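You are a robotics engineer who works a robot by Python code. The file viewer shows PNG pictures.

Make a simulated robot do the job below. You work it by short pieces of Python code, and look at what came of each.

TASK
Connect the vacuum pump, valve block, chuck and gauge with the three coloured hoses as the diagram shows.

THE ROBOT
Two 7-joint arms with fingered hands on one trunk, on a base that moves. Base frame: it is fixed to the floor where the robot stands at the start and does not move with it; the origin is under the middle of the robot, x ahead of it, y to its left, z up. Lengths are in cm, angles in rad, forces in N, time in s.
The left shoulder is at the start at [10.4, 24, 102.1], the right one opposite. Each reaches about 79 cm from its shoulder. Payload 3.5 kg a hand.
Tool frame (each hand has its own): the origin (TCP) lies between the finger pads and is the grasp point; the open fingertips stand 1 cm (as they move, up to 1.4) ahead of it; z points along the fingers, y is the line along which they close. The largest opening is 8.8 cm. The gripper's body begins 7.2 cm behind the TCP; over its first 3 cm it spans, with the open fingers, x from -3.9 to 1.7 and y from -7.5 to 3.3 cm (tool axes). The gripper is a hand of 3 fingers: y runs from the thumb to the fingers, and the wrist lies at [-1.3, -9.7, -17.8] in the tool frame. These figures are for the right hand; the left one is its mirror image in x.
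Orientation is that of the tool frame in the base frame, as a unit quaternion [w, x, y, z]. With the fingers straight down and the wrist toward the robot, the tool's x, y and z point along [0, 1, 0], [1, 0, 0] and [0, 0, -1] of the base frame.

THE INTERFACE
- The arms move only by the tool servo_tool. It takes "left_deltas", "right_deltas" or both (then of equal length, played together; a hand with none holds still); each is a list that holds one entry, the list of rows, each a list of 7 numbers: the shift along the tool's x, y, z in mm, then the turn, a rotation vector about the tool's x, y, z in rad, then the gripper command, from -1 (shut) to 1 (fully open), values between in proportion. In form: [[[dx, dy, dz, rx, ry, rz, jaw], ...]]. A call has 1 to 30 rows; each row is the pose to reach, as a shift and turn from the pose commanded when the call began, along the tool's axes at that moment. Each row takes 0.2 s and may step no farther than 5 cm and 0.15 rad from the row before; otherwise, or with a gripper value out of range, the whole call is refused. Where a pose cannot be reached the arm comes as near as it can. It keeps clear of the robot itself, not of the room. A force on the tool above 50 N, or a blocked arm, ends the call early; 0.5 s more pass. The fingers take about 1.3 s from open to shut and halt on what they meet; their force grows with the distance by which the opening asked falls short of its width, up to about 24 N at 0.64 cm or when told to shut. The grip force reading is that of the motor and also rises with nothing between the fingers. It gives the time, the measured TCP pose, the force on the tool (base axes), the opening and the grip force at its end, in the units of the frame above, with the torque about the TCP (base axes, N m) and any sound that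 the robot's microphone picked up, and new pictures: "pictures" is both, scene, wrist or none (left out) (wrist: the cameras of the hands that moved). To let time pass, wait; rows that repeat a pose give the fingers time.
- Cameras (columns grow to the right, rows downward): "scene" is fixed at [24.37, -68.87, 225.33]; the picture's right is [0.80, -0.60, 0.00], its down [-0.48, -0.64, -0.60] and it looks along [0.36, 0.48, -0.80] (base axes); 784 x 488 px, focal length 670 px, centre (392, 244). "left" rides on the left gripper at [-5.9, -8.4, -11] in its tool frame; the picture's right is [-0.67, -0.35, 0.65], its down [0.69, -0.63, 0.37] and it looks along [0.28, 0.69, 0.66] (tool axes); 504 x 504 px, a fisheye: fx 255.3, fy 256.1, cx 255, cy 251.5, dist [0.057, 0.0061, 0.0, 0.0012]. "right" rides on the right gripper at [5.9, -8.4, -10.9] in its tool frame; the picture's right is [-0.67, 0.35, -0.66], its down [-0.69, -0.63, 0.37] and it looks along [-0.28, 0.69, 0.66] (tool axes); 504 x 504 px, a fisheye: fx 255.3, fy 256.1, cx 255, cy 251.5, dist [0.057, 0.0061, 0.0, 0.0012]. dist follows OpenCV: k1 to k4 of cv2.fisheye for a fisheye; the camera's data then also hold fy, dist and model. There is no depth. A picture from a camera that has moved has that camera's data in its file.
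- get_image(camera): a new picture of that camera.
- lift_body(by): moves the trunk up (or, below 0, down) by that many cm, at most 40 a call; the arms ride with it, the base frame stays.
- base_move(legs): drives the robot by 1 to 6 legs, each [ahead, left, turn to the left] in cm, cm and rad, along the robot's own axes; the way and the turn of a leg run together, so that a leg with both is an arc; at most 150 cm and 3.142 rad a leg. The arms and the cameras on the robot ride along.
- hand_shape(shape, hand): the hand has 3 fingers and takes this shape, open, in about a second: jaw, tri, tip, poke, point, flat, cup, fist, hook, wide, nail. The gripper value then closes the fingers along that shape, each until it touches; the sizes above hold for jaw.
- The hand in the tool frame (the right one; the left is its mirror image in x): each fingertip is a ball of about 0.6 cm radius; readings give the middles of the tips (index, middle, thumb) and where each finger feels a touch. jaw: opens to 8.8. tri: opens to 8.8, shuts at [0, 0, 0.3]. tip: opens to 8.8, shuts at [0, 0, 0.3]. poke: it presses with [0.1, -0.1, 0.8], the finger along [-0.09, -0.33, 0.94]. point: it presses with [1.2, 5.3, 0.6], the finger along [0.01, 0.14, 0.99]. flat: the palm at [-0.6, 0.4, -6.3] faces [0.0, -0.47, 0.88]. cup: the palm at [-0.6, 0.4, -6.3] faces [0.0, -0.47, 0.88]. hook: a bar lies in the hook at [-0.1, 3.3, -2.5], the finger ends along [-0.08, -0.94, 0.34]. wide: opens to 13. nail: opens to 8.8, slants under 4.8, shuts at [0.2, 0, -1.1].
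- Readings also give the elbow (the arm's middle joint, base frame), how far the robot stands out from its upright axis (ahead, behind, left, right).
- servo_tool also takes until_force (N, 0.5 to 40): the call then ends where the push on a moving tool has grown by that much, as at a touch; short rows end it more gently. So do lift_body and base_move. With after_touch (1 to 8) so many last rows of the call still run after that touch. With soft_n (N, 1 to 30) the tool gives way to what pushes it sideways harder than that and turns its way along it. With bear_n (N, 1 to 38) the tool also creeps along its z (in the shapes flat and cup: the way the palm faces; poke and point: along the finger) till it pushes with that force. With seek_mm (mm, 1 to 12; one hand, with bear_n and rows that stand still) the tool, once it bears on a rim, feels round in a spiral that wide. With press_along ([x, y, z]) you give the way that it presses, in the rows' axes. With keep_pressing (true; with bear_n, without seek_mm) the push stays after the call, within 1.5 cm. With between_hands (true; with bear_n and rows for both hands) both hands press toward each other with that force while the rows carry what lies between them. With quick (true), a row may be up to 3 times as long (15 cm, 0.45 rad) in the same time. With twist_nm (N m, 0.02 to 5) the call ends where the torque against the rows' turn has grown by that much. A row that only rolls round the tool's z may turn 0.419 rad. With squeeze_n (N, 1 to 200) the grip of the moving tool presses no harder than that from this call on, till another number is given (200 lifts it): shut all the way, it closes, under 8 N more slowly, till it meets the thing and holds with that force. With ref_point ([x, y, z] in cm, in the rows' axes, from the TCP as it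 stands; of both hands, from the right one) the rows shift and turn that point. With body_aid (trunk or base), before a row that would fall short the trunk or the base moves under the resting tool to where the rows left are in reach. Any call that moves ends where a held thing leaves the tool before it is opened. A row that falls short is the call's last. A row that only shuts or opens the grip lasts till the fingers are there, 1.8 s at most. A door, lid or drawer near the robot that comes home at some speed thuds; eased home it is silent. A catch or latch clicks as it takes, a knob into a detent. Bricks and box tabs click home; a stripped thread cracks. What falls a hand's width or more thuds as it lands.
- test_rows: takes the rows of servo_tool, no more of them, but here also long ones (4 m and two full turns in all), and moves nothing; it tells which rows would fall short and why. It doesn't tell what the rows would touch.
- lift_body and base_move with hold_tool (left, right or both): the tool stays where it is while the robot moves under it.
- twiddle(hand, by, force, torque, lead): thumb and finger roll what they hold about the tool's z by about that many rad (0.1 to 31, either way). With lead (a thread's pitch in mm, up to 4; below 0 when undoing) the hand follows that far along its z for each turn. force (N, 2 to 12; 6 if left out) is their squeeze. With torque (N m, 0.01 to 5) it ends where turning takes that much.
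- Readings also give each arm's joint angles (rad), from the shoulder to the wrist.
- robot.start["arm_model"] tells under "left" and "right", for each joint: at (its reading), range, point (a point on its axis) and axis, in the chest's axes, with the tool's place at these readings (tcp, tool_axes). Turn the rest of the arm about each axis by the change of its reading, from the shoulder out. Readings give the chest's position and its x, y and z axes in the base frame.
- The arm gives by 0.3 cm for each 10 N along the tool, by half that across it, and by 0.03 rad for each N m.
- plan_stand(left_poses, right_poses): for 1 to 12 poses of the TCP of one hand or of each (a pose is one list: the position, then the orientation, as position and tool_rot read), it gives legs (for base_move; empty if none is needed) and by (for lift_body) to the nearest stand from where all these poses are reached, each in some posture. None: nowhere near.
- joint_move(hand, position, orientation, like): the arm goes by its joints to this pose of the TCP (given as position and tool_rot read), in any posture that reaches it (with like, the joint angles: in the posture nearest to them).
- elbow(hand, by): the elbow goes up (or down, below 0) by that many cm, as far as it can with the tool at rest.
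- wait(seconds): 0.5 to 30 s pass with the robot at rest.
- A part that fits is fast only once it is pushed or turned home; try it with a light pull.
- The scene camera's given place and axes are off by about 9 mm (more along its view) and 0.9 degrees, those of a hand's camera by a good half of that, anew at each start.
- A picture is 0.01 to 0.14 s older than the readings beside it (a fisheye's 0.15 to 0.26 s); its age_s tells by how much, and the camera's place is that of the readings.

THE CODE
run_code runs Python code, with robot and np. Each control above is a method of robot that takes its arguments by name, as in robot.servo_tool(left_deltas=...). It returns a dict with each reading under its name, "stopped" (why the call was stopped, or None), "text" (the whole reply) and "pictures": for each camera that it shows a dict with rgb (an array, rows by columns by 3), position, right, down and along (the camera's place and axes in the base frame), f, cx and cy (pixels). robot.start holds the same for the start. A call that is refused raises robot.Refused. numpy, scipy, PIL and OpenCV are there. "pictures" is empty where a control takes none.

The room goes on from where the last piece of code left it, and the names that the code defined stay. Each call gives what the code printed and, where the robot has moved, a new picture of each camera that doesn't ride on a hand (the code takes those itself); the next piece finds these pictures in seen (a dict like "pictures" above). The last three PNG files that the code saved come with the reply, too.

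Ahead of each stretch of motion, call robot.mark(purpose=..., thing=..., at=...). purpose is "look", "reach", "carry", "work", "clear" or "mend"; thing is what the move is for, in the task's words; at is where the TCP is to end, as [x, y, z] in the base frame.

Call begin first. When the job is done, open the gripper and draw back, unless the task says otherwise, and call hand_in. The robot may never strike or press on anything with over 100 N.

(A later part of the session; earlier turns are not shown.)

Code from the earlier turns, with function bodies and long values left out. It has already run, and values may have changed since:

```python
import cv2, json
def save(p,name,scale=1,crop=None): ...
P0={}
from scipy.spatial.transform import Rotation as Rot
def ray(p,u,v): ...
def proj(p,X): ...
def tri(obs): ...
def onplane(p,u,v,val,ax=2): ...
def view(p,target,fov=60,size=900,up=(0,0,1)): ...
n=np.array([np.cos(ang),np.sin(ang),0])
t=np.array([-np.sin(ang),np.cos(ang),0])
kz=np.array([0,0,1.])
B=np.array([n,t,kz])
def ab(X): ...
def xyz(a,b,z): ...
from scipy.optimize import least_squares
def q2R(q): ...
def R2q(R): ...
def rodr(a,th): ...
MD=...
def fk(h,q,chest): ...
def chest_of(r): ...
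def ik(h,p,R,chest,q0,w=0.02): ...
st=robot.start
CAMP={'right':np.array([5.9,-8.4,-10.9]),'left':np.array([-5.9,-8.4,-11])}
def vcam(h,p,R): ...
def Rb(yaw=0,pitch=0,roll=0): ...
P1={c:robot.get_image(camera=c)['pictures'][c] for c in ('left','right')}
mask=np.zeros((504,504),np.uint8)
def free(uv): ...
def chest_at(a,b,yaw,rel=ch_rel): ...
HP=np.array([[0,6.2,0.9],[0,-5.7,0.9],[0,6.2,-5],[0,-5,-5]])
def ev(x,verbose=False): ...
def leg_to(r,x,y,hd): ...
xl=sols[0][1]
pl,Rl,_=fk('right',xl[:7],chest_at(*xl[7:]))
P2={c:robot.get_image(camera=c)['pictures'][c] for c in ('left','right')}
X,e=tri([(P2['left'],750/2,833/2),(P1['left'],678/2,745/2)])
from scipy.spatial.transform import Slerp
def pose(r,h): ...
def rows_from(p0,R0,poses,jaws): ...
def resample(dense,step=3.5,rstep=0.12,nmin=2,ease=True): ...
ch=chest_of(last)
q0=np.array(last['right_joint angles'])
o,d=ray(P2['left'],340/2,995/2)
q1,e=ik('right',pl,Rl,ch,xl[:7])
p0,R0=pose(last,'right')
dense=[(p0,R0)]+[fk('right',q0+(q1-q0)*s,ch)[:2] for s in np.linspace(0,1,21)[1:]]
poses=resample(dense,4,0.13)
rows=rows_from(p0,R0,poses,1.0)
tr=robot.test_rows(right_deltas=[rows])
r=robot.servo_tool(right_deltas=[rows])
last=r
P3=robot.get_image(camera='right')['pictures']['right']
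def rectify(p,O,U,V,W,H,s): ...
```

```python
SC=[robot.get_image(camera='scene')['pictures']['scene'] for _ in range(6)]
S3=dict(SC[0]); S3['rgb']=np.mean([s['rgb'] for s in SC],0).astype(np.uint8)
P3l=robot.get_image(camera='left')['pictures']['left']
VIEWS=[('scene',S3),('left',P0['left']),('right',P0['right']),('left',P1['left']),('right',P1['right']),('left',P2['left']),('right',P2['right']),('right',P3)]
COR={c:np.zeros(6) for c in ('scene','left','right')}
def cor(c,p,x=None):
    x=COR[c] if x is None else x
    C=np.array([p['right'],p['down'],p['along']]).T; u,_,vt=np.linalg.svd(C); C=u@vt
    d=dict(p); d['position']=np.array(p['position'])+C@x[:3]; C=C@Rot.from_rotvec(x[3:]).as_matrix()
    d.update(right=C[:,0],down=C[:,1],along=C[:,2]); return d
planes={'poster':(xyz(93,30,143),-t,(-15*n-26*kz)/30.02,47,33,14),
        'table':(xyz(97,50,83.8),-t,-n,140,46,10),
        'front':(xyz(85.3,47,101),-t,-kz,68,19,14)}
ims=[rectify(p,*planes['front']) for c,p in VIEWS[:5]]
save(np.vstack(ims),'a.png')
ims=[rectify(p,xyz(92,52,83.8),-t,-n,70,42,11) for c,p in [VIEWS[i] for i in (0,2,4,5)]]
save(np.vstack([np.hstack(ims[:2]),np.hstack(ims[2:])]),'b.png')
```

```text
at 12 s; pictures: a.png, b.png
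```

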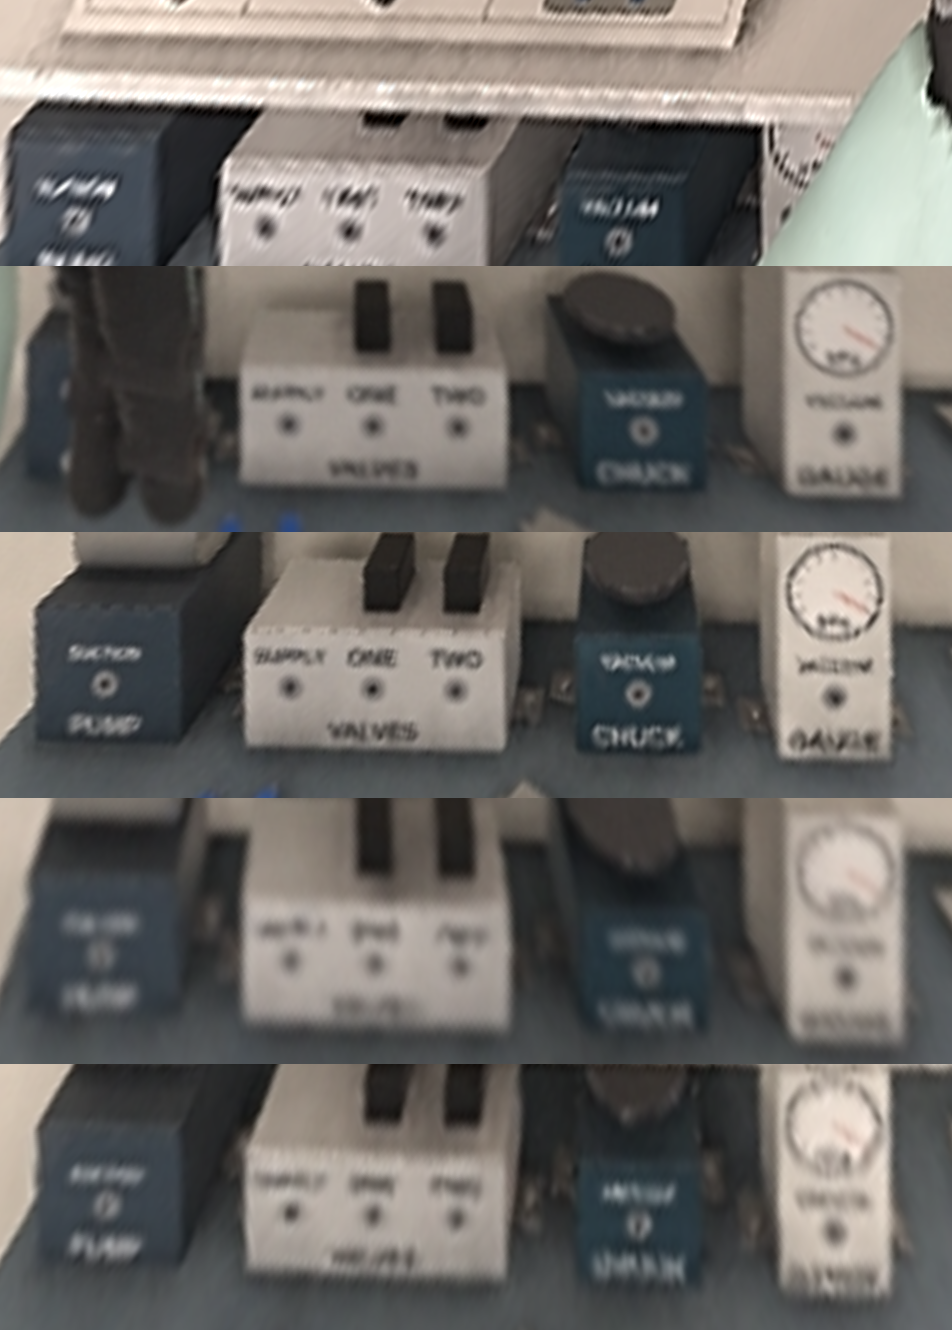

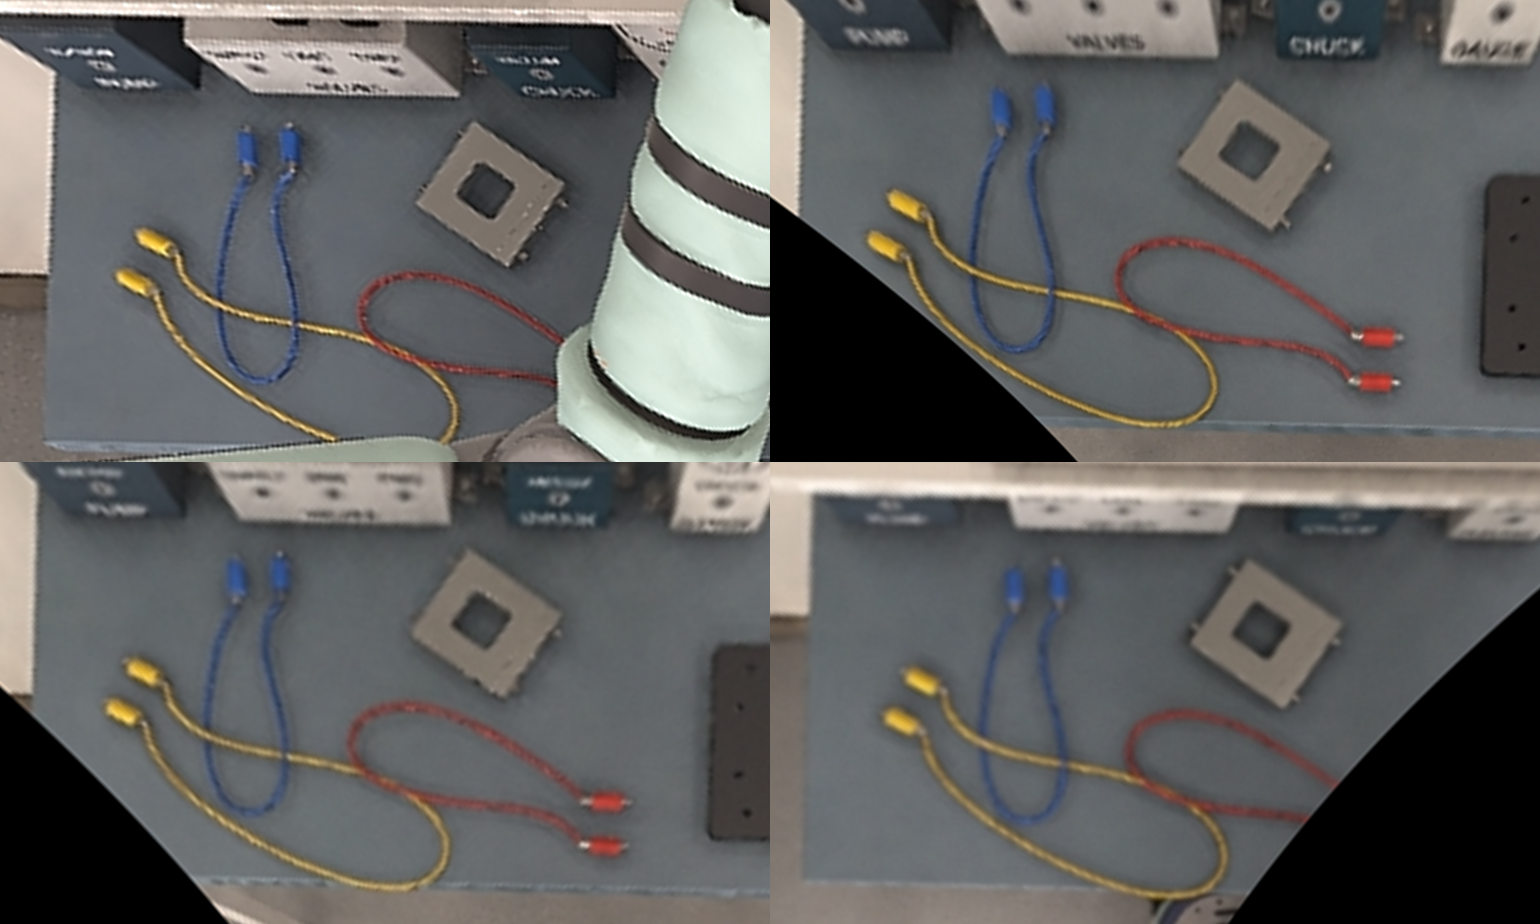

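```python
S0=dict(P0['scene']); 
VIEWS=[('scene',S0),('left',P0['left']),('right',P0['right']),('left',P1['left']),('right',P1['right']),('left',P2['left']),('right',P2['right']),('right',P3)]
maskL=mask[:,::-1]
def visible(c,p,X,marg=6):
    uv=proj(p,X)
    if (X-p['position'])@p['along']<0: return False
    if c=='scene': return 5<uv[0]<779 and 5<uv[1]<483
    if c=='left': uv=np.array([510-uv[0],uv[1]])
    return float(free(uv[None])[0])>marg
def patch(p,X,U,V,h,s):
    g=(np.arange(-h,h+1))/s; uu,vv=np.meshgrid(g,g)
    m=proj(p,X+uu[...,None]*U+vv[...,None]*V).astype(np.float32)
    return cv2.remap(p['rgb'],m[...,0],m[...,1],cv2.INTER_CUBIC).astype(np.float32)
def match(pr,p,X,U,V,s=10,h=14,sr=25,blur=1.2):
    a=cv2.GaussianBlur(patch(pr,X,U,V,h+4,s),(0,0),blur)[4:-4,4:-4]; b=cv2.GaussianBlur(patch(p,X,U,V,h+sr,s),(0,0),blur)
    res=cv2.matchTemplate(b,a,cv2.TM_CCOEFF_NORMED); _,mx,_,(i,j)=cv2.minMaxLoc(res)
    if i in (0,2*sr) or j in (0,2*sr): return None,0
    di=.5*(res[j,i-1]-res[j,i+1])/(res[j,i-1]-2*mx+res[j,i+1]); dj=.5*(res[j-1,i]-res[j+1,i])/(res[j-1,i]-2*mx+res[j+1,i])
    return proj(p,X+(i+di-sr)/s*U+(j+dj-sr)/s*V),mx
def tracks(ref,pl,nf=60,sr=25,thr=.86,md=18,ql=.05,views=None,h=14):
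    O,U,V,W,H,s=pl; c0,p0=VIEWS[ref]; pr=cor(c0,p0)
    g=cv2.cvtColor(rectify(pr,*pl),cv2.COLOR_RGB2GRAY); g=cv2.GaussianBlur(g,(0,0),2)
    out=[]
    for u,v in cv2.goodFeaturesToTrack(g,nf,ql,md,blockSize=11)[:,0]:
        X=O+u/s*U+v/s*V
        if not visible(c0,pr,X,10): continue
        tk={ref:proj(pr,X)}
        for i,(c,p) in enumerate(VIEWS):
            if i==ref or (views is not None and i not in views): continue
            pc=cor(c,p)
            if not visible(c,pc,X,10): continue
            uv,mx=match(pr,pc,X,U,V,s,h,sr)
            if mx>thr: tk[i]=uv
        if len(tk)>=3: out.append(tk)
    return out
from scipy.sparse import lil_matrix
def bundle(TK,sv=(0.06,0.0015),verbose=True):
    cams=['scene','left','right']; nv=len(VIEWS)
    X0=np.array([tri([(cor(*VIEWS[i]),*uv) for i,uv in tk.items()])[0] for tk in TK])
    idx=[[j for j,tk in enumerate(TK) if i in tk] for i in range(nv)]; UV=[np.array([TK[j][i] for j in idx[i]]).reshape(-1,2) for i in range(nv)]
    pri=np.r_[[.6,.6,1.0],[.011]*3,[.35]*3,[.006]*3,[.35]*3,[.006]*3]; pv=np.tile(np.r_[[sv[0]]*3,[sv[1]]*3],nv)
    n0=18+6*nv
    def f(x):
        X=x[n0:].reshape(-1,3); rs=[]
        for i,(c,p) in enumerate(VIEWS):
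            k=cams.index(c)
            if len(idx[i]): rs.append(((proj(cor(c,p,x[6*k:6*k+6]+(x[18+6*i:24+6*i] if c!='scene' else 0)),X[idx[i]])-UV[i])/0.35).ravel())
        return np.r_[np.concatenate(rs),x[:18]/pri,x[18:n0]/pv]
    m=sum(2*len(a) for a in idx); J=lil_matrix((m+n0,n0+3*len(TK))); r0=0
    for i,(c,p) in enumerate(VIEWS):
        k=cams.index(c)
        for j in idx[i]:
            J[r0:r0+2,6*k:6*k+6]=1; J[r0:r0+2,18+6*i:24+6*i]=1; J[r0:r0+2,n0+3*j:n0+3*j+3]=1; r0+=2
    for k in range(n0): J[m+k,k]=1
    from scipy.optimize._numdiff import approx_derivative, group_columns
    import scipy.sparse as sp, scipy.sparse.linalg as spl
    J=J.tocsr(); grp=group_columns(J)
    x=np.r_[np.concatenate([COR[c] for c in cams]),np.zeros(6*nv),X0.ravel()]
    for it in range(14):
        r=f(x); Jx=approx_derivative(f,x,method='2-point',abs_step=1e-6,sparsity=(J,grp))
        e=np.linalg.norm(r[:m].reshape(-1,2),axis=1); w=np.r_[np.repeat(1/(1+(e/(6 if it<3 else 2))**2),2),np.ones(n0)]
        Hh=(Jx.T@sp.diags(w)@Jx+1e-6*sp.eye(len(x))).tocsc(); x=x-spl.spsolve(Hh,Jx.T@(w*r))
    for k,c in enumerate(cams): COR[c]=x[6*k:6*k+6].copy()
    cov=spl.splu(Hh).solve(np.eye(len(x))[:,:18])[:18]
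    if verbose:
        print('tracks',len(TK),'median px',np.median(e)*.35,'obs',[len(a) for a in idx])
        for k,c in enumerate(cams): print(c,COR[c][:3],np.degrees(COR[c][3:]),'+-',np.sqrt(np.diag(cov))[6*k:6*k+3],np.degrees(np.sqrt(np.diag(cov))[6*k+3:6*k+6]))
    return x[n0:].reshape(-1,3),x[18:n0].reshape(-1,6)
planes={'poster':(xyz(92.8,28,142.5),-t,(-15*n-26*kz)/30.02,42,30,10),
        'table':(xyz(83,48,84.3),-t,-n,136,31,10),
        'front':(xyz(85.3,44,93),-t,-kz,62,8,10)}
for it in range(2):
    TKp=tracks(4,planes['poster'],90,sr=40 if it==0 else 15); TKt=tracks(4,planes['table'],70,sr=40 if it==0 else 15,ql=.02); TKf=tracks(2,planes['front'],25,sr=40 if it==0 else 15,views=range(7))
    TK=TKp+TKt+TKf; X,VC=bundle(TK)
print(VC[:,:3],np.degrees(VC[:,3:]))
A=X@B.T; print(A[len(TKp):len(TKp)+len(TKt)]); print(A[-len(TKf):])
```

```text
tracks 138 median px 0.08470004245385893 obs [110, 105, 96, 131, 137, 115, 106, 31]
scene [-0.3  -0.77  1.19] [0.57 0.2  0.21] +- [0.23 0.18 0.31] [0.08 0.1  0.09]
left [-0.54  0.    0.35] [-0.14  0.12  0.24] +- [0.11 0.12 0.21] [0.1  0.09 0.09]
right [-0.09  0.1  -0.06] [-0.02 -0.29  0.23] +- [0.16 0.09 0.18] [0.09 0.09 0.09]
tracks 143 median px 0.08078907955448215 obs [134, 100, 100, 132, 138, 113, 104, 1]
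scene [ 0.16 -1.19  0.87] [0.4  0.31 0.08] +- [0.3  0.22 0.31] [0.08 0.12 0.1 ]
left [-0.53 -0.47  0.53] [-0.09  0.29  0.06] +- [0.13 0.13 0.21] [0.12 0.1  0.1 ]
right [ 0.36 -0.04  0.25] [-0.15 -0.15 -0.01] +- [0.17 0.12 0.19] [0.1  0.11 0.1 ]
[[ 0.    0.    0.  ]
 [ 0.04 -0.02  0.08]
 [-0.02  0.    0.08]
 [-0.09 -0.05 -0.06]
 [ 0.   -0.03 -0.03]
 [ 0.03  0.05 -0.01]
 [ 0.01  0.02 -0.06]
 [ 0.03  0.01  0.01]] [[ 0.    0.    0.  ]
 [-0.02  0.15 -0.03]
 [-0.02 -0.05  0.02]
 [-0.01 -0.11 -0.02]
 [-0.02  0.01  0.01]
 [ 0.03 -0.02  0.05]
 [ 0.03 -0.03 -0.  ]
 [-0.    0.06 -0.03]]
[[ 68.02  38.88  85.9 ]
 [ 71.41  36.9   85.79]
 [ 72.66  38.85  85.99]
 [ 69.06  40.81  85.87]
 [ 82.73 -51.69  84.48]
 [ 76.14  10.18  86.19]
 [ 81.65 -49.34  84.31]
 [ 64.87  25.4   85.19]
 [ 76.91   5.62  86.14]
 [ 70.13   5.97  86.19]
 [ 74.16   7.42  86.21]
 [ 60.59  -1.21  85.88]
 [ 78.74   8.46  86.15]
 [ 75.49   1.29  85.85]
 [ 65.99  32.66  84.9 ]
 [ 59.33 -15.47  86.64]
 [ 77.16 -41.66  87.31]
 [ 69.5   35.81  85.37]
 [ 70.81   7.82  86.15]
 [ 63.52  19.29  85.24]
 [ 78.55  29.74  85.82]
 [ 60.65  32.82  83.31]
 [ 57.51 -12.62  85.5 ]
 [ 73.74 -25.11  85.95]
 [ 62.7  -14.66  86.54]
 [ 75.45  13.65  86.11]
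 [ 73.92   2.93  85.97]
 [ 71.52   4.46  86.  ]]
[[ 84.91 -12.93  89.51]
 [ 85.76  20.27  89.3 ]
 [ 84.8  -14.99  91.86]
 [ 85.13  -1.36  86.72]
 [ 85.57  14.2   89.32]
 [ 85.25  -1.25  91.86]
 [ 85.   -10.41  91.62]
 [ 85.96  26.21  89.58]
 [ 84.84 -15.36  86.73]
 [ 86.43  37.43  91.27]
 [ 86.29  42.12  91.52]
 [ 84.93 -11.56  86.84]
 [ 86.05  28.57  91.49]
 [ 85.54  15.64  92.06]
 [ 85.74  19.07  91.75]
 [ 86.33  42.26  86.16]
 [ 85.2    1.12  86.15]
 [ 85.35   3.33  91.82]
 [ 86.21  37.57  86.65]
 [ 85.35   4.01  86.8 ]
 [ 85.8   21.48  91.48]
 [ 86.04  29.18  85.3 ]
 [ 86.29  39.66  89.6 ]
 [ 85.9   23.96  91.79]
 [ 85.27   1.13  89.08]]
at 12 s; pictures: none, as the robot has not moved
```

```python
F=X[-len(TKf):]; c=np.polyfit(F[:,1],F[:,0],1); ang=np.arctan(-c[0]); print(np.degrees(ang))
n=np.array([np.cos(ang),np.sin(ang),0]); t=np.array([-np.sin(ang),np.cos(ang),0]); B=np.array([n,t,kz])
print('front a',(F@n).mean(),(F@n).std())
planes['front']=(xyz((F@n).mean(),46,101),-t,-kz,64,18,20)
save(np.vstack([rectify(cor(*VIEWS[i]),*planes['front']) for i in (2,1,0)]),'a.png')
save(np.hstack([rectify(cor(*VIEWS[i]),xyz(88,50,85.7),-t,-n,58,38,13) for i in (0,2)]),'b.png')
def Rg(h,yaw,tau=20,roll=0):
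    y_=np.radians(yaw); d=np.cos(y_)*n+np.sin(y_)*t; ta=np.radians(tau); s=1 if h=='right' else -1
    R=np.array([-s*(np.cos(ta)*d+np.sin(ta)*kz),s*np.cross(kz,d),np.sin(ta)*d-np.cos(ta)*kz]).T
    return Rot.from_rotvec(d*np.radians(roll)).as_matrix()@R
ch_low=(np.array([6.4,0.34,103.2]),chest_of(st)[1])
KEY={'b2':((80,27.5,86),0),'b1':((79.5,31.5,86),0),'y1':((67,41,86),60),'y2':((70.5,39,86),60),'r1':((60.5,-1.5,86),-90),'r2':((56.5,-1.5,86),-90),
     'pump':((83.3,41.8,89.3),0),'sup':((83.3,28.5,89.3),0),'one':((83.3,22.5,89.3),0),'two':((83.3,16.5,89.3),0),'chuck':((83.3,3.3,89.3),0),'gauge':((83.3,-10.7,89.3),0)}
for h,ks in [('right',['b2','b1','two','chuck']),('right',['b2','b1','two','chuck','y1','y2','one','gauge']),('left',['y1','y2','one','gauge']),('left',['r1','r2','pump','sup']),('right',['r1','r2','pump','sup'])]:
    r=robot.plan_stand(**{h+'_poses':[list(map(float,xyz(*KEY[k][0])))+R2q(Rg(h,KEY[k][1])) for k in ks]}); print(h,ks,r['text'].replace('\n',' '))
```

```text
7.607230946426811
front a 85.20147465319062 0.05627478758615395
right ['b2', 'b1', 'two', 'chuck'] legs: [[7.5, 15.0, 0.0]] by: -30.0
right ['b2', 'b1', 'two', 'chuck', 'y1', 'y2', 'one', 'gauge'] legs: [[7.5, 22.5, 0.0]] by: -30.0
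left ['y1', 'y2', 'one', 'gauge'] legs: [] by: -30.0
left ['r1', 'r2', 'pump', 'sup'] legs: [[7.5, 0.0, 0.0]] by: -30.0
right ['r1', 'r2', 'pump', 'sup'] legs: [[0.0, 45.0, 0.0]] by: -20.0
at 12 s; pictures: scene, a.png, b.png
```

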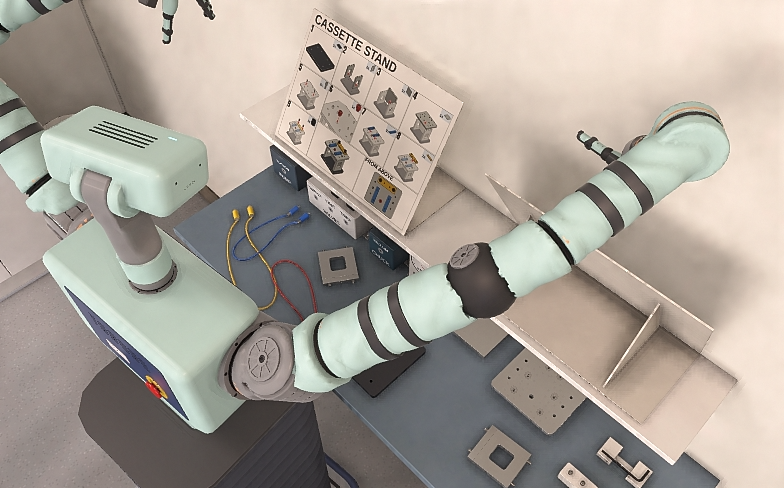

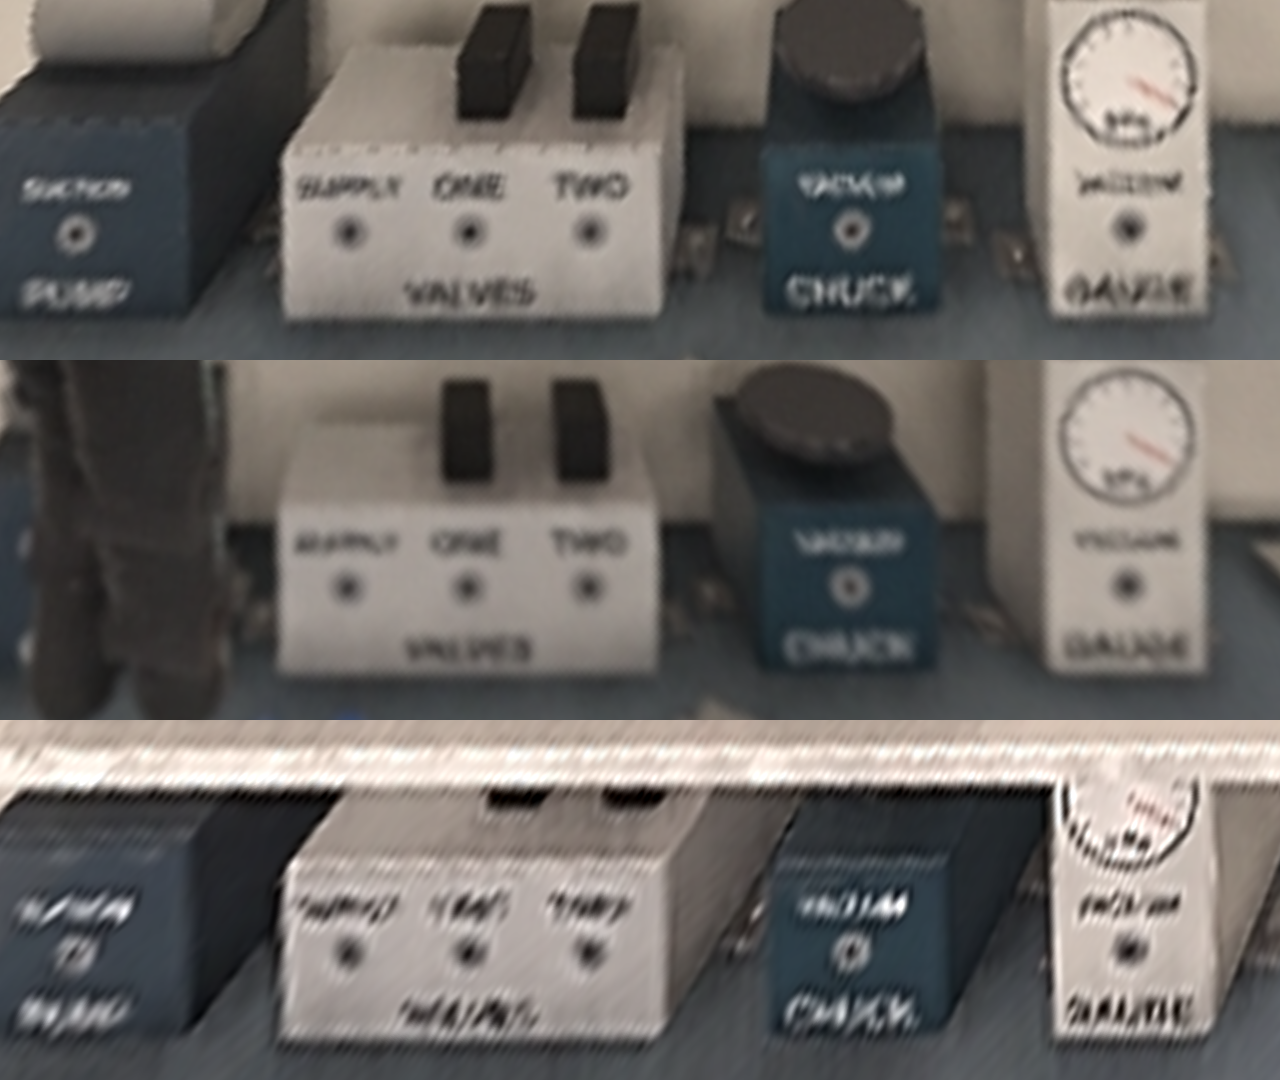

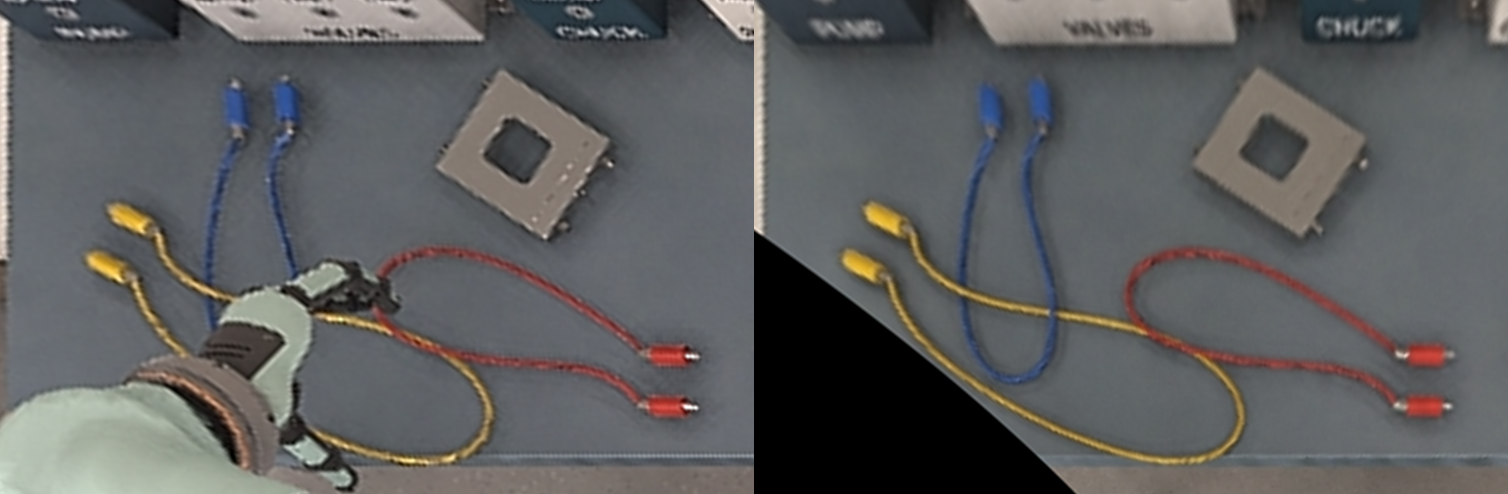

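```python
KEY={'b2':((80,28,86),2),'b1':((79.5,31.9,86),4),'y1':((67.5,41.2,86),58),'y2':((71,39.5,86),55),'r1':((60.7,-1.3,86),-90),'r2':((56.7,-1.3,86),-90),
     'pump':((83.3,42.2,89.5),0),'sup':((83.3,28.5,89.5),0),'one':((83.3,22.5,89.5),0),'two':((83.3,16.5,89.5),0),'chuck':((83.3,3.4,89.5),0),'gauge':((83.3,-10.5,89.5),0)}
def shelf_d(X):
    a,b,z=ab(X); d=np.array([max(75.5-a,0),max(b-42,0),max(114-z,z-117,0)]); return np.linalg.norm(d)
def clear(P):
    pts_=[(P[3]+(P[5]-P[3])*s,4.2) for s in np.linspace(0,1,7)]+[(P[5],6),(P[6],5)]
    return min(shelf_d(X)-r for X,r in pts_)
def sols_for(h,p,R,ch,N=14,seed=0):
    rg=np.random.default_rng(seed); out=[]; m=MD[h]
    for i in range(N):
        q,e=ik(h,p,R,ch,rg.uniform(m['rng'][:,0],m['rng'][:,1]),w=0.002)
        if e<0.05:
            P=fk(h,q,ch)[2]; out.append((q,ab(P[3]),ab(P[5]),clear(P),np.minimum(q-m['rng'][:,0],m['rng'][:,1]-q).min()))
    return out
import time; t0=time.time()
ch=chest_at(27,14,0,ch_low)
for h,ks in [('right',['b1','chuck']),('left',['y1','gauge','r2','pump'])]:
    for k in ks:
        print(h,k)
        for q,E,W,c,mg in sorted(sols_for(h,xyz(*KEY[k][0]),Rg(h,KEY[k][1]),ch,24),key=lambda s:s[1][2]): print('  ',q,'E',E.round(),'W',W.round(),'clr %.1f mg %.2f'%(c,mg))
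print(time.time()-t0)
```

```text
right b1
   [ 1.21 -0.38 -0.15  1.44  2.75  2.05  1.53] E [58.  7. 86.] W [ 75.  22. 103.] clr 4.9 mg 0.02
   [ 1.29 -0.15 -0.41  1.45  1.19 -1.89 -0.09] E [62.  3. 87.] W [ 75.  22. 103.] clr 4.9 mg 0.26
   [ 1.36 -0.01 -0.56  1.45  1.29 -1.75 -0.03] E [64. -0. 89.] W [ 75.  22. 103.] clr 4.9 mg 0.39
   [ 1.41  0.06 -0.65  1.45  1.34 -1.67 -0.  ] E [65. -2. 90.] W [ 75.  22. 103.] clr 4.9 mg 0.46
   [ 1.49  0.16 -0.79  1.46  1.41 -1.52  0.03] E [67. -4. 93.] W [ 75.  22. 103.] clr 4.9 mg 0.56
   [ 1.5   0.17 -0.81  1.46  1.42 -1.5   0.03] E [67. -4. 93.] W [ 75.  22. 103.] clr 4.9 mg 0.58
   [ 1.85  0.39 -1.3   1.47 -2.06  1.    2.67] E [ 70.  -6. 104.] W [ 75.  22. 103.] clr 4.9 mg 0.33
   [ 1.89  0.4  -1.35  1.47 -2.01  0.95  2.7 ] E [ 70.  -6. 105.] W [ 75.  22. 103.] clr 4.9 mg 0.30
   [ 2.51  0.25 -2.2   1.46 -0.21  0.19  2.03] E [ 63.   2. 120.] W [ 75.  22. 103.] clr 2.5 mg 0.36
   [ 2.57  0.2  -2.29  1.46  0.32  0.2   1.57] E [ 62.   3. 121.] W [ 75.  22. 103.] clr 2.6 mg 0.28
   [ 2.57  0.2  -2.3   1.46 -2.67 -0.21 -1.52] E [ 62.   3. 121.] W [ 75.  22. 103.] clr 2.6 mg 0.19
right chuck
   [1.09 0.15 0.17 1.85 2.65 2.84 0.84] E [62. -9. 83.] W [ 78.  -6. 107.] clr 1.4 mg 0.02
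   [ 1.08  0.22  0.11  1.85  1.98 -2.67  0.16] E [ 62. -11.  83.] W [ 78.  -6. 107.] clr 1.4 mg 0.19
   [ 1.08  0.46 -0.08  1.85  1.89 -2.25 -0.01] E [ 63. -17.  85.] W [ 78.  -6. 107.] clr 1.4 mg 0.62
   [ 1.08  0.49 -0.11  1.85  1.89 -2.2  -0.02] E [ 63. -18.  86.] W [ 78.  -6. 107.] clr 1.4 mg 0.66
   [ 1.09  0.56 -0.17  1.85  1.88 -2.09 -0.05] E [ 63. -20.  87.] W [ 78.  -6. 107.] clr 1.4 mg 0.66
   [ 1.1   0.59 -0.19  1.85  1.88 -2.05 -0.06] E [ 63. -20.  87.] W [ 78.  -6. 107.] clr 1.4 mg 0.66
   [ 1.26  0.96 -0.59  1.87 -2.1   1.5   2.05] E [ 62. -27.  96.] W [ 78.  -6. 107.] clr 1.4 mg 0.65
   [ 1.64  1.21 -1.18  1.88 -1.66  1.    2.2 ] E [ 62. -30. 106.] W [ 78.  -6. 107.] clr 1.4 mg 0.63
   [ 2.51 -0.38  2.37  1.87  1.3   2.07 -0.16] E [ 58.  13. 113.] W [ 78.  -6. 107.] clr 1.4 mg 0.02
   [ 2.54 -0.35  2.42  1.87 -0.5  -2.01 -1.95] E [ 58.  13. 114.] W [ 78.  -6. 107.] clr 1.4 mg 0.05
   [ 2.09  1.24 -1.78  1.88 -1.26  0.66  2.15] E [ 61. -28. 114.] W [ 78.  -6. 107.] clr 1.4 mg 0.63
   [ 2.57 -0.32  2.47  1.87 -0.56 -1.95 -2.  ] E [ 58.  13. 115.] W [ 78.  -6. 107.] clr 1.4 mg 0.08
   [ 2.61 -0.27  2.55  1.87 -0.64 -1.87 -2.06] E [ 58.  12. 116.] W [ 78.  -6. 107.] clr 1.4 mg 0.02
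   [ 2.38  1.15 -2.18  1.88 -0.78  0.45  1.88] E [ 60. -25. 119.] W [ 78.  -6. 107.] clr 0.2 mg 0.39
   [ 2.61  0.97 -2.53  1.87 -2.84 -0.38 -1.79] E [ 60. -20. 124.] W [ 78.  -6. 107.] clr -0.6 mg 0.02
   [ 2.61  0.97 -2.53  1.87 -2.84 -0.38 -1.79] E [ 60. -20. 124.] W [ 78.  -6. 107.] clr -0.6 mg 0.02
   [ 2.61  0.96 -2.55  1.87 -2.81 -0.38 -1.82] E [ 60. -19. 124.] W [ 78.  -6. 107.] clr -0.6 mg 0.02
   [ 2.61  0.96 -2.55  1.87 -2.81 -0.38 -1.82] E [ 60. -19. 124.] W [ 78.  -6. 107.] clr -0.6 mg 0.02
left y1
left gauge
   [ 1.62 -0.27 -0.3   0.95  1.04 -1.63 -0.2 ] E [63. 20. 95.] W [ 78.  -1. 107.] clr 1.4 mg 0.14
   [ 1.63 -0.24 -0.36  0.95  1.09 -1.61 -0.19] E [63. 21. 95.] W [ 78.  -1. 107.] clr 1.4 mg 0.16
   [ 1.74 -0.05 -0.74  0.96  1.38 -1.4  -0.1 ] E [66. 24. 99.] W [ 78.  -1. 107.] clr 1.4 mg 0.35
   [ 1.76 -0.03 -0.78  0.96  1.42 -1.37 -0.09] E [66. 24. 99.] W [ 78.  -1. 107.] clr 1.4 mg 0.37
   [ 1.81  0.01 -0.9   0.96  1.5  -1.29 -0.08] E [ 67.  25. 101.] W [ 78.  -1. 107.] clr 1.4 mg 0.41
   [ 1.93  0.09 -1.16  0.97 -2.05  1.11  2.45] E [ 67.  26. 104.] W [ 78.  -1. 107.] clr 1.4 mg 0.49
   [ 2.42  0.06 -2.09  0.97 -0.58  0.54  2.24] E [ 63.  22. 115.] W [ 78.  -1. 107.] clr 0.8 mg 0.46
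   [ 2.48  0.02 -2.23  0.96 -0.26  0.51  2.07] E [ 62.  21. 116.] W [ 78.  -1. 107.] clr 0.7 mg 0.34
   [ 2.54 -0.04 -2.36  0.96  0.07  0.52  1.87] E [ 61.  19. 117.] W [ 78.  -1. 107.] clr 0.8 mg 0.20
left r2
   [ 1.2  -0.22 -0.59  1.66  2.62 -2.82 -0.19] E [59. 24. 85.] W [ 66.   4. 103.] clr 8.2 mg 0.05
   [ 1.33 -0.06 -0.73  1.67  2.42 -2.32 -0.57] E [63. 27. 87.] W [ 66.   4. 103.] clr 8.2 mg 0.34
   [ 1.33 -0.05 -0.73  1.67  2.42 -2.31 -0.57] E [63. 27. 87.] W [ 66.   4. 103.] clr 8.2 mg 0.35
   [ 1.45  0.07 -0.86  1.68  2.39 -2.02 -0.76] E [66. 30. 91.] W [ 66.   4. 103.] clr 8.2 mg 0.47
   [ 1.49  0.1  -0.91  1.68  2.39 -1.94 -0.81] E [66. 30. 92.] W [ 66.   4. 103.] clr 8.2 mg 0.47
   [ 2.16  0.34 -1.6   1.69 -0.86  1.09  0.95] E [ 68.  31. 112.] W [ 66.   4. 103.] clr 3.6 mg 0.75
   [ 2.43  0.29 -1.88  1.69 -0.34  0.98  0.61] E [ 65.  28. 118.] W [ 66.   4. 103.] clr 6.2 mg 0.54
   [ 2.5   0.26 -1.96  1.69 -2.81 -0.98 -2.13] E [ 63.  27. 120.] W [ 66.   4. 103.] clr 6.8 mg 0.05
   [ 2.58  0.23 -2.04  1.68 -2.65 -0.99 -2.25] E [ 62.  25. 121.] W [ 66.   4. 103.] clr 7.4 mg 0.21
   [ 2.59  0.22 -2.05  1.68 -0.02  1.    0.34] E [ 61.  25. 122.] W [ 66.   4. 103.] clr 7.5 mg 0.38
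left pump
   [ 0.97  0.56  0.36  1.74  2.44 -2.84  0.09] E [60. 50. 85.] W [ 78.  52. 107.] clr 6.3 mg 0.02
   [ 0.94  0.65  0.28  1.74  2.29 -2.55 -0.12] E [59. 53. 86.] W [ 78.  52. 107.] clr 6.3 mg 0.31
   [ 0.89  0.96  0.02  1.73  2.2  -2.   -0.43] E [56. 59. 90.] W [ 78.  52. 107.] clr 6.3 mg 0.66
   [ 0.89  0.99 -0.    1.73  2.2  -1.96 -0.44] E [56. 60. 91.] W [ 78.  52. 107.] clr 6.3 mg 0.66
   [ 0.91  1.16 -0.17  1.74 -1.95  1.71  1.52] E [55. 62. 95.] W [ 78.  52. 107.] clr 6.3 mg 0.78
   [ 0.96  1.29 -0.33  1.74  2.27 -1.53 -0.67] E [54. 64. 98.] W [ 78.  52. 107.] clr 6.3 mg 0.59
   [ 1.01  1.36 -0.45  1.74 -1.65  1.43  1.58] E [ 53.  64. 100.] W [ 78.  52. 107.] clr 6.3 mg 0.77
   [ 1.25  1.52 -0.84  1.76 -1.38  1.2   1.57] E [ 53.  65. 105.] W [ 78.  52. 107.] clr 6.3 mg 0.76
   [ 2.1  -0.06  1.93  1.77  0.72  2.84 -0.97] E [ 67.  25. 107.] W [ 78.  52. 107.] clr 3.1 mg 0.02
   [ 2.12 -0.05  1.96  1.77  0.77  2.77 -0.91] E [ 67.  26. 108.] W [ 78.  52. 107.] clr 2.9 mg 0.09
   [ 1.73  1.6  -1.46  1.77 -1.11  1.01  1.49] E [ 53.  64. 110.] W [ 78.  52. 107.] clr 6.3 mg 0.74
   [ 2.38  0.12  2.31  1.76 -0.71 -2.12 -2.2 ] E [ 66.  28. 116.] W [ 78.  52. 107.] clr 0.1 mg 0.25
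   [-0.74  2.35  0.8   1.6  -0.55  0.88  1.16] E [ 52.  60. 116.] W [ 78.  52. 107.] clr 6.3 mg 0.21
   [ 2.36  1.53 -2.28  1.76 -0.7   0.83  1.27] E [ 53.  61. 116.] W [ 78.  52. 107.] clr 6.3 mg 0.29
   [-0.49  2.53  0.37  1.62 -2.77 -0.86 -1.85] E [ 53.  56. 120.] W [ 78.  52. 107.] clr 6.3 mg 0.03
   [-0.48  2.54  0.36  1.62 -2.76 -0.86 -1.86] E [ 53.  55. 120.] W [ 78.  52. 107.] clr 6.3 mg 0.02
   [ 2.53  0.31  2.55  1.75 -1.1  -1.75 -2.4 ] E [ 64.  32. 121.] W [ 78.  52. 107.] clr 0.1 mg 0.02
27.788960218429565
at 12 s; pictures: none, as the robot has not moved
```

```python
def ike(h,p,R,chest,q0,ez,we=0.15):
    m=MD[h]
    def f(q):
        a,b,P=fk(h,q,chest); return np.r_[a-p,20*Rot.from_matrix(b@R.T).as_rotvec(),0.002*(q-q0),we*0.1*(P[3][2]-ez)]
    s=least_squares(f,np.clip(q0,m['rng'][:,0]+.03,m['rng'][:,1]-.03),bounds=(m['rng'][:,0]+.02,m['rng'][:,1]-.02),max_nfev=80)
    return s.x,np.linalg.norm(s.fun[:6])
PORTS=['pump','sup','one','two','chuck','gauge']
for a0,b0 in [(27,18)]:
  ch=chest_at(a0,b0,0,ch_low); print('stand',a0,b0)
  for h,ks,qs in [('right',['b2','b1','two','chuck','y1','y2','one','gauge'],[[1.6,.5,-1.,1.5,1.5,-1.2,0],[1.6,.5,-1.,1.5,-2,1.2,2.3]]),('left',['r1','r2','sup','pump'],[[1.5,.5,-1,1.7,2.3,-1.5,-.7],[1.5,.5,-1,1.7,-1.2,1.2,1.3]])]:
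    for q0 in qs:
      for k in ks:
        roll=(15 if h=='right' else -15) if k in PORTS else 0
        R=Rg(h,KEY[k][1],22,roll); q,e=ike(h,xyz(*KEY[k][0]),R,ch,np.array(q0,float),102); P=fk(h,q,ch)[2]
        print(h,k.ljust(6),q,'e %.2f'%e,'E',ab(P[3]).round(),'W',ab(P[5]).round(),'clr %.1f'%clear(P))
      print()
```

```text
stand 27 18
right b2     [ 1.72  0.61 -1.22  1.73  1.53 -1.08  0.12] e 0.00 E [ 69. -10. 102.] W [ 75.  18. 103.] clr 5.1
right b1     [ 1.75  0.5  -1.23  1.63  1.54 -1.07  0.1 ] e 0.00 E [ 70.  -6. 102.] W [ 75.  22. 103.] clr 5.1
right two    [ 1.54  1.03 -1.09  1.88  1.77 -0.75 -0.3 ] e 0.00 E [ 64. -22. 102.] W [ 78.   3. 103.] clr 4.6
right chuck  [ 1.28  1.33 -0.88  1.89  2.21 -0.84 -0.78] e 0.00 E [ 57. -30. 102.] W [ 78. -10. 103.] clr 4.6
right y1     [ 1.84  0.2  -1.23  1.35  2.28 -1.2  -0.99] e 0.00 E [ 69.   3. 102.] W [ 73.  31. 103.] clr 5.4
right y2     [ 1.82  0.24 -1.22  1.3   2.31 -1.22 -1.02] e 0.00 E [ 69.   2. 102.] W [ 76.  29. 103.] clr 5.0
right one    [ 1.62  0.87 -1.15  1.81  1.62 -0.76 -0.13] e 0.00 E [ 67. -18. 102.] W [ 78.   9. 103.] clr 4.6
right gauge  [ 0.95  1.49 -0.56  1.69  2.65 -1.14 -1.15] e 0.00 E [ 51. -33. 102.] W [ 78. -24. 103.] clr 4.6

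right b2     [ 1.72  0.61 -1.22  1.73 -2.19  1.08  2.68] e 0.00 E [ 69. -10. 102.] W [ 75.  18. 103.] clr 5.1
right b1     [ 1.75  0.5  -1.23  1.63 -2.18  1.07  2.66] e 0.00 E [ 70.  -6. 102.] W [ 75.  22. 103.] clr 5.1
right two    [ 1.54  1.03 -1.09  1.88 -1.77  0.75  2.45] e 0.00 E [ 64. -22. 102.] W [ 78.   3. 103.] clr 4.6
right chuck  [ 1.28  1.33 -0.88  1.89 -1.37  0.84  1.93] e 0.00 E [ 57. -30. 102.] W [ 78. -10. 103.] clr 4.6
right y1     [ 1.84  0.2  -1.23  1.35 -1.52  1.2   1.5 ] e 0.00 E [ 69.   3. 102.] W [ 73.  31. 103.] clr 5.4
right y2     [ 1.82  0.24 -1.22  1.3  -1.51  1.22  1.45] e 0.00 E [ 69.   2. 102.] W [ 76.  29. 103.] clr 5.0
right one    [ 1.62  0.87 -1.15  1.81 -1.92  0.76  2.62] e 0.00 E [ 67. -18. 102.] W [ 78.   9. 103.] clr 4.6
right gauge  [ 0.95  1.49 -0.56  1.69 -1.12  1.14  1.37] e 0.00 E [ 51. -33. 102.] W [ 78. -24. 103.] clr 4.6

left r1     [ 1.84  0.18 -1.24  1.41  2.61 -1.52 -1.31] e 0.00 E [ 68.  33. 102.] W [ 70.   4. 103.] clr 6.2
left r2     [ 1.84  0.18 -1.25  1.55  2.53 -1.42 -1.24] e 0.00 E [ 68.  33. 102.] W [ 66.   4. 103.] clr 8.3
left sup    [ 1.38  1.24 -0.97  1.91  2.05 -0.79 -0.61] e 0.00 E [ 59.  64. 102.] W [ 78.  42. 103.] clr 4.6
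left pump   [ 1.05  1.46 -0.66  1.78  2.52 -1.02 -1.05] e 0.00 E [ 52.  69. 102.] W [ 78.  56. 103.] clr 11.5

left r1     [ 1.84  0.18 -1.24  1.41 -1.43  1.52  0.94] e 0.00 E [ 68.  33. 102.] W [ 70.   4. 103.] clr 6.2
left r2     [ 1.84  0.18 -1.25  1.55 -1.42  1.42  1.1 ] e 0.00 E [ 68.  33. 102.] W [ 66.   4. 103.] clr 8.3
left sup    [ 1.38  1.24 -0.97  1.91 -1.5   0.79  2.12] e 0.00 E [ 59.  64. 102.] W [ 78.  42. 103.] clr 4.6
left pump   [ 1.05  1.46 -0.66  1.78 -1.17  1.02  1.55] e 0.00 E [ 52.  69. 102.] W [ 78.  56. 103.] clr 11.5
at 12 s; pictures: none, as the robot has not moved
```

```python
def draw_arm(p,r,h,img,sc):
    ch=chest_of(r); pp,R,P=fk(h,np.array(r[h+'_joint angles']),ch); off=np.array(r[h+'_position'])-pp
    for X_,rad in [(P[3],4.5),(P[5],6),(P[6],4),((P[3]+P[5])/2,4),(pp+R@CAMP[h],2.5)]:
        X_=X_+off; uv=proj(p,X_)*sc; d=(X_-p['position'])@p['along']
        cv2.circle(img,tuple(uv.astype(int)),int(p['f']*rad/d*sc),(255,0,0),1)
img=cv2.resize(S3['rgb'],None,fx=2,fy=2,interpolation=cv2.INTER_CUBIC); draw_arm(cor('scene',S3),last,'right',img,2)
img2=cv2.resize(S0['rgb'],None,fx=2,fy=2,interpolation=cv2.INTER_CUBIC); draw_arm(cor('scene',S0),st,'right',img2,2); draw_arm(cor('scene',S0),st,'left',img2,2)
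save(np.hstack([img[150:750,800:1560],img2[220:820,0:650]]),'a.png')
chT=chest_at(27,18,0); qa=np.array(last['right_joint angles'])
ph,Rh=xyz(66,24,132),Rg('right',2,22)
qh,e=ike('right',ph,Rh,chT,np.array([1.7,.6,-1.2,1.7,1.5,-1.1,.1]),138); print(qh,e)
for nm,c in (('now',chest_of(last)),('after drive',chT)):
  print(nm)
  for s in np.linspace(0,1,11):
    p,R,P=fk('right',qa+(qh-qa)*s,c); print('%.1f'%s,ab(p).round(),'cam',ab(p+R@CAMP['right']).round(),'fing',ab(p+R@HP[0]).round(),'wrist',ab(P[5]).round(),'E',ab(P[3]).round())
```

```text
[ 1.4   0.59 -0.85  1.95  1.77 -1.54  0.32] 2.8328740858713165e-07
now
0.0 [ 82. -41. 154.] cam [ 88. -50. 166.] fing [ 82. -43. 148.] wrist [ 80. -54. 170.] E [ 56. -45. 157.]
0.1 [ 86. -34. 152.] cam [ 91. -42. 163.] fing [ 86. -35. 145.] wrist [ 84. -47. 167.] E [ 57. -44. 156.]
0.2 [ 90. -24. 151.] cam [ 94. -34. 161.] fing [ 90. -24. 144.] wrist [ 87. -40. 163.] E [ 59. -43. 155.]
0.3 [ 91. -14. 152.] cam [ 95. -27. 159.] fing [ 92. -13. 145.] wrist [ 88. -33. 159.] E [ 61. -41. 154.]
0.4 [ 92.  -7. 154.] cam [ 95. -21. 156.] fing [ 92.  -3. 148.] wrist [ 87. -26. 156.] E [ 62. -40. 152.]
0.5 [ 93.  -1. 155.] cam [ 94. -16. 152.] fing [ 92.   4. 151.] wrist [ 85. -20. 153.] E [ 63. -39. 150.]
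0.6 [ 93.   2. 153.] cam [ 90. -11. 147.] fing [ 92.   8. 151.] wrist [ 82. -15. 150.] E [ 65. -38. 148.]
0.7 [ 91.   4. 148.] cam [ 84.  -8. 142.] fing [ 90.  11. 147.] wrist [ 78. -11. 149.] E [ 65. -36. 145.]
0.8 [ 86.   6. 141.] cam [ 76.  -5. 139.] fing [ 85.  12. 141.] wrist [ 74.  -8. 148.] E [ 66. -35. 143.]
0.9 [ 78.   6. 135.] cam [ 68.  -5. 139.] fing [ 77.  12. 135.] wrist [ 69.  -7. 148.] E [ 66. -35. 140.]
1.0 [ 69.   3. 132.] cam [ 61.  -6. 140.] fing [ 68.   9. 131.] wrist [ 65.  -7. 149.] E [ 66. -34. 138.]
after drive
0.0 [ 74. -22. 155.] cam [ 78. -31. 166.] fing [ 73. -23. 149.] wrist [ 70. -34. 170.] E [ 47. -23. 157.]
0.1 [ 79. -15. 152.] cam [ 83. -23. 164.] fing [ 79. -16. 146.] wrist [ 75. -28. 167.] E [ 49. -22. 156.]
0.2 [ 83.  -6. 151.] cam [ 87. -16. 161.] fing [ 84.  -6. 145.] wrist [ 79. -21. 163.] E [ 51. -20. 155.]
0.3 [ 86.   4. 152.] cam [ 89.  -9. 159.] fing [ 87.   5. 146.] wrist [ 80. -14. 159.] E [ 53. -19. 154.]
0.4 [ 88.  12. 154.] cam [ 90.  -3. 156.] fing [ 88.  15. 149.] wrist [ 81.  -7. 156.] E [ 54. -18. 152.]
0.5 [ 89.  17. 155.] cam [ 89.   2. 152.] fing [ 89.  22. 151.] wrist [ 79.  -1. 153.] E [ 56. -17. 150.]
0.6 [ 90.  20. 153.] cam [ 86.   7. 147.] fing [ 89.  26. 151.] wrist [ 77.   5. 151.] E [ 57. -16. 148.]
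0.7 [ 88.  23. 148.] cam [ 80.  12. 142.] fing [ 88.  29. 147.] wrist [ 73.   9. 149.] E [ 58. -15. 146.]
0.8 [ 83.  25. 141.] cam [ 72.  15. 139.] fing [ 83.  31. 142.] wrist [ 69.  12. 148.] E [ 59. -14. 143.]
0.9 [ 75.  26. 135.] cam [ 64.  16. 139.] fing [ 75.  32. 136.] wrist [ 65.  14. 148.] E [ 59. -13. 141.]
1.0 [ 66.  24. 132.] cam [ 57.  15. 140.] fing [ 66.  30. 131.] wrist [ 61.  14. 149.] E [ 59. -12. 138.]
at 12 s; pictures: a.png
```

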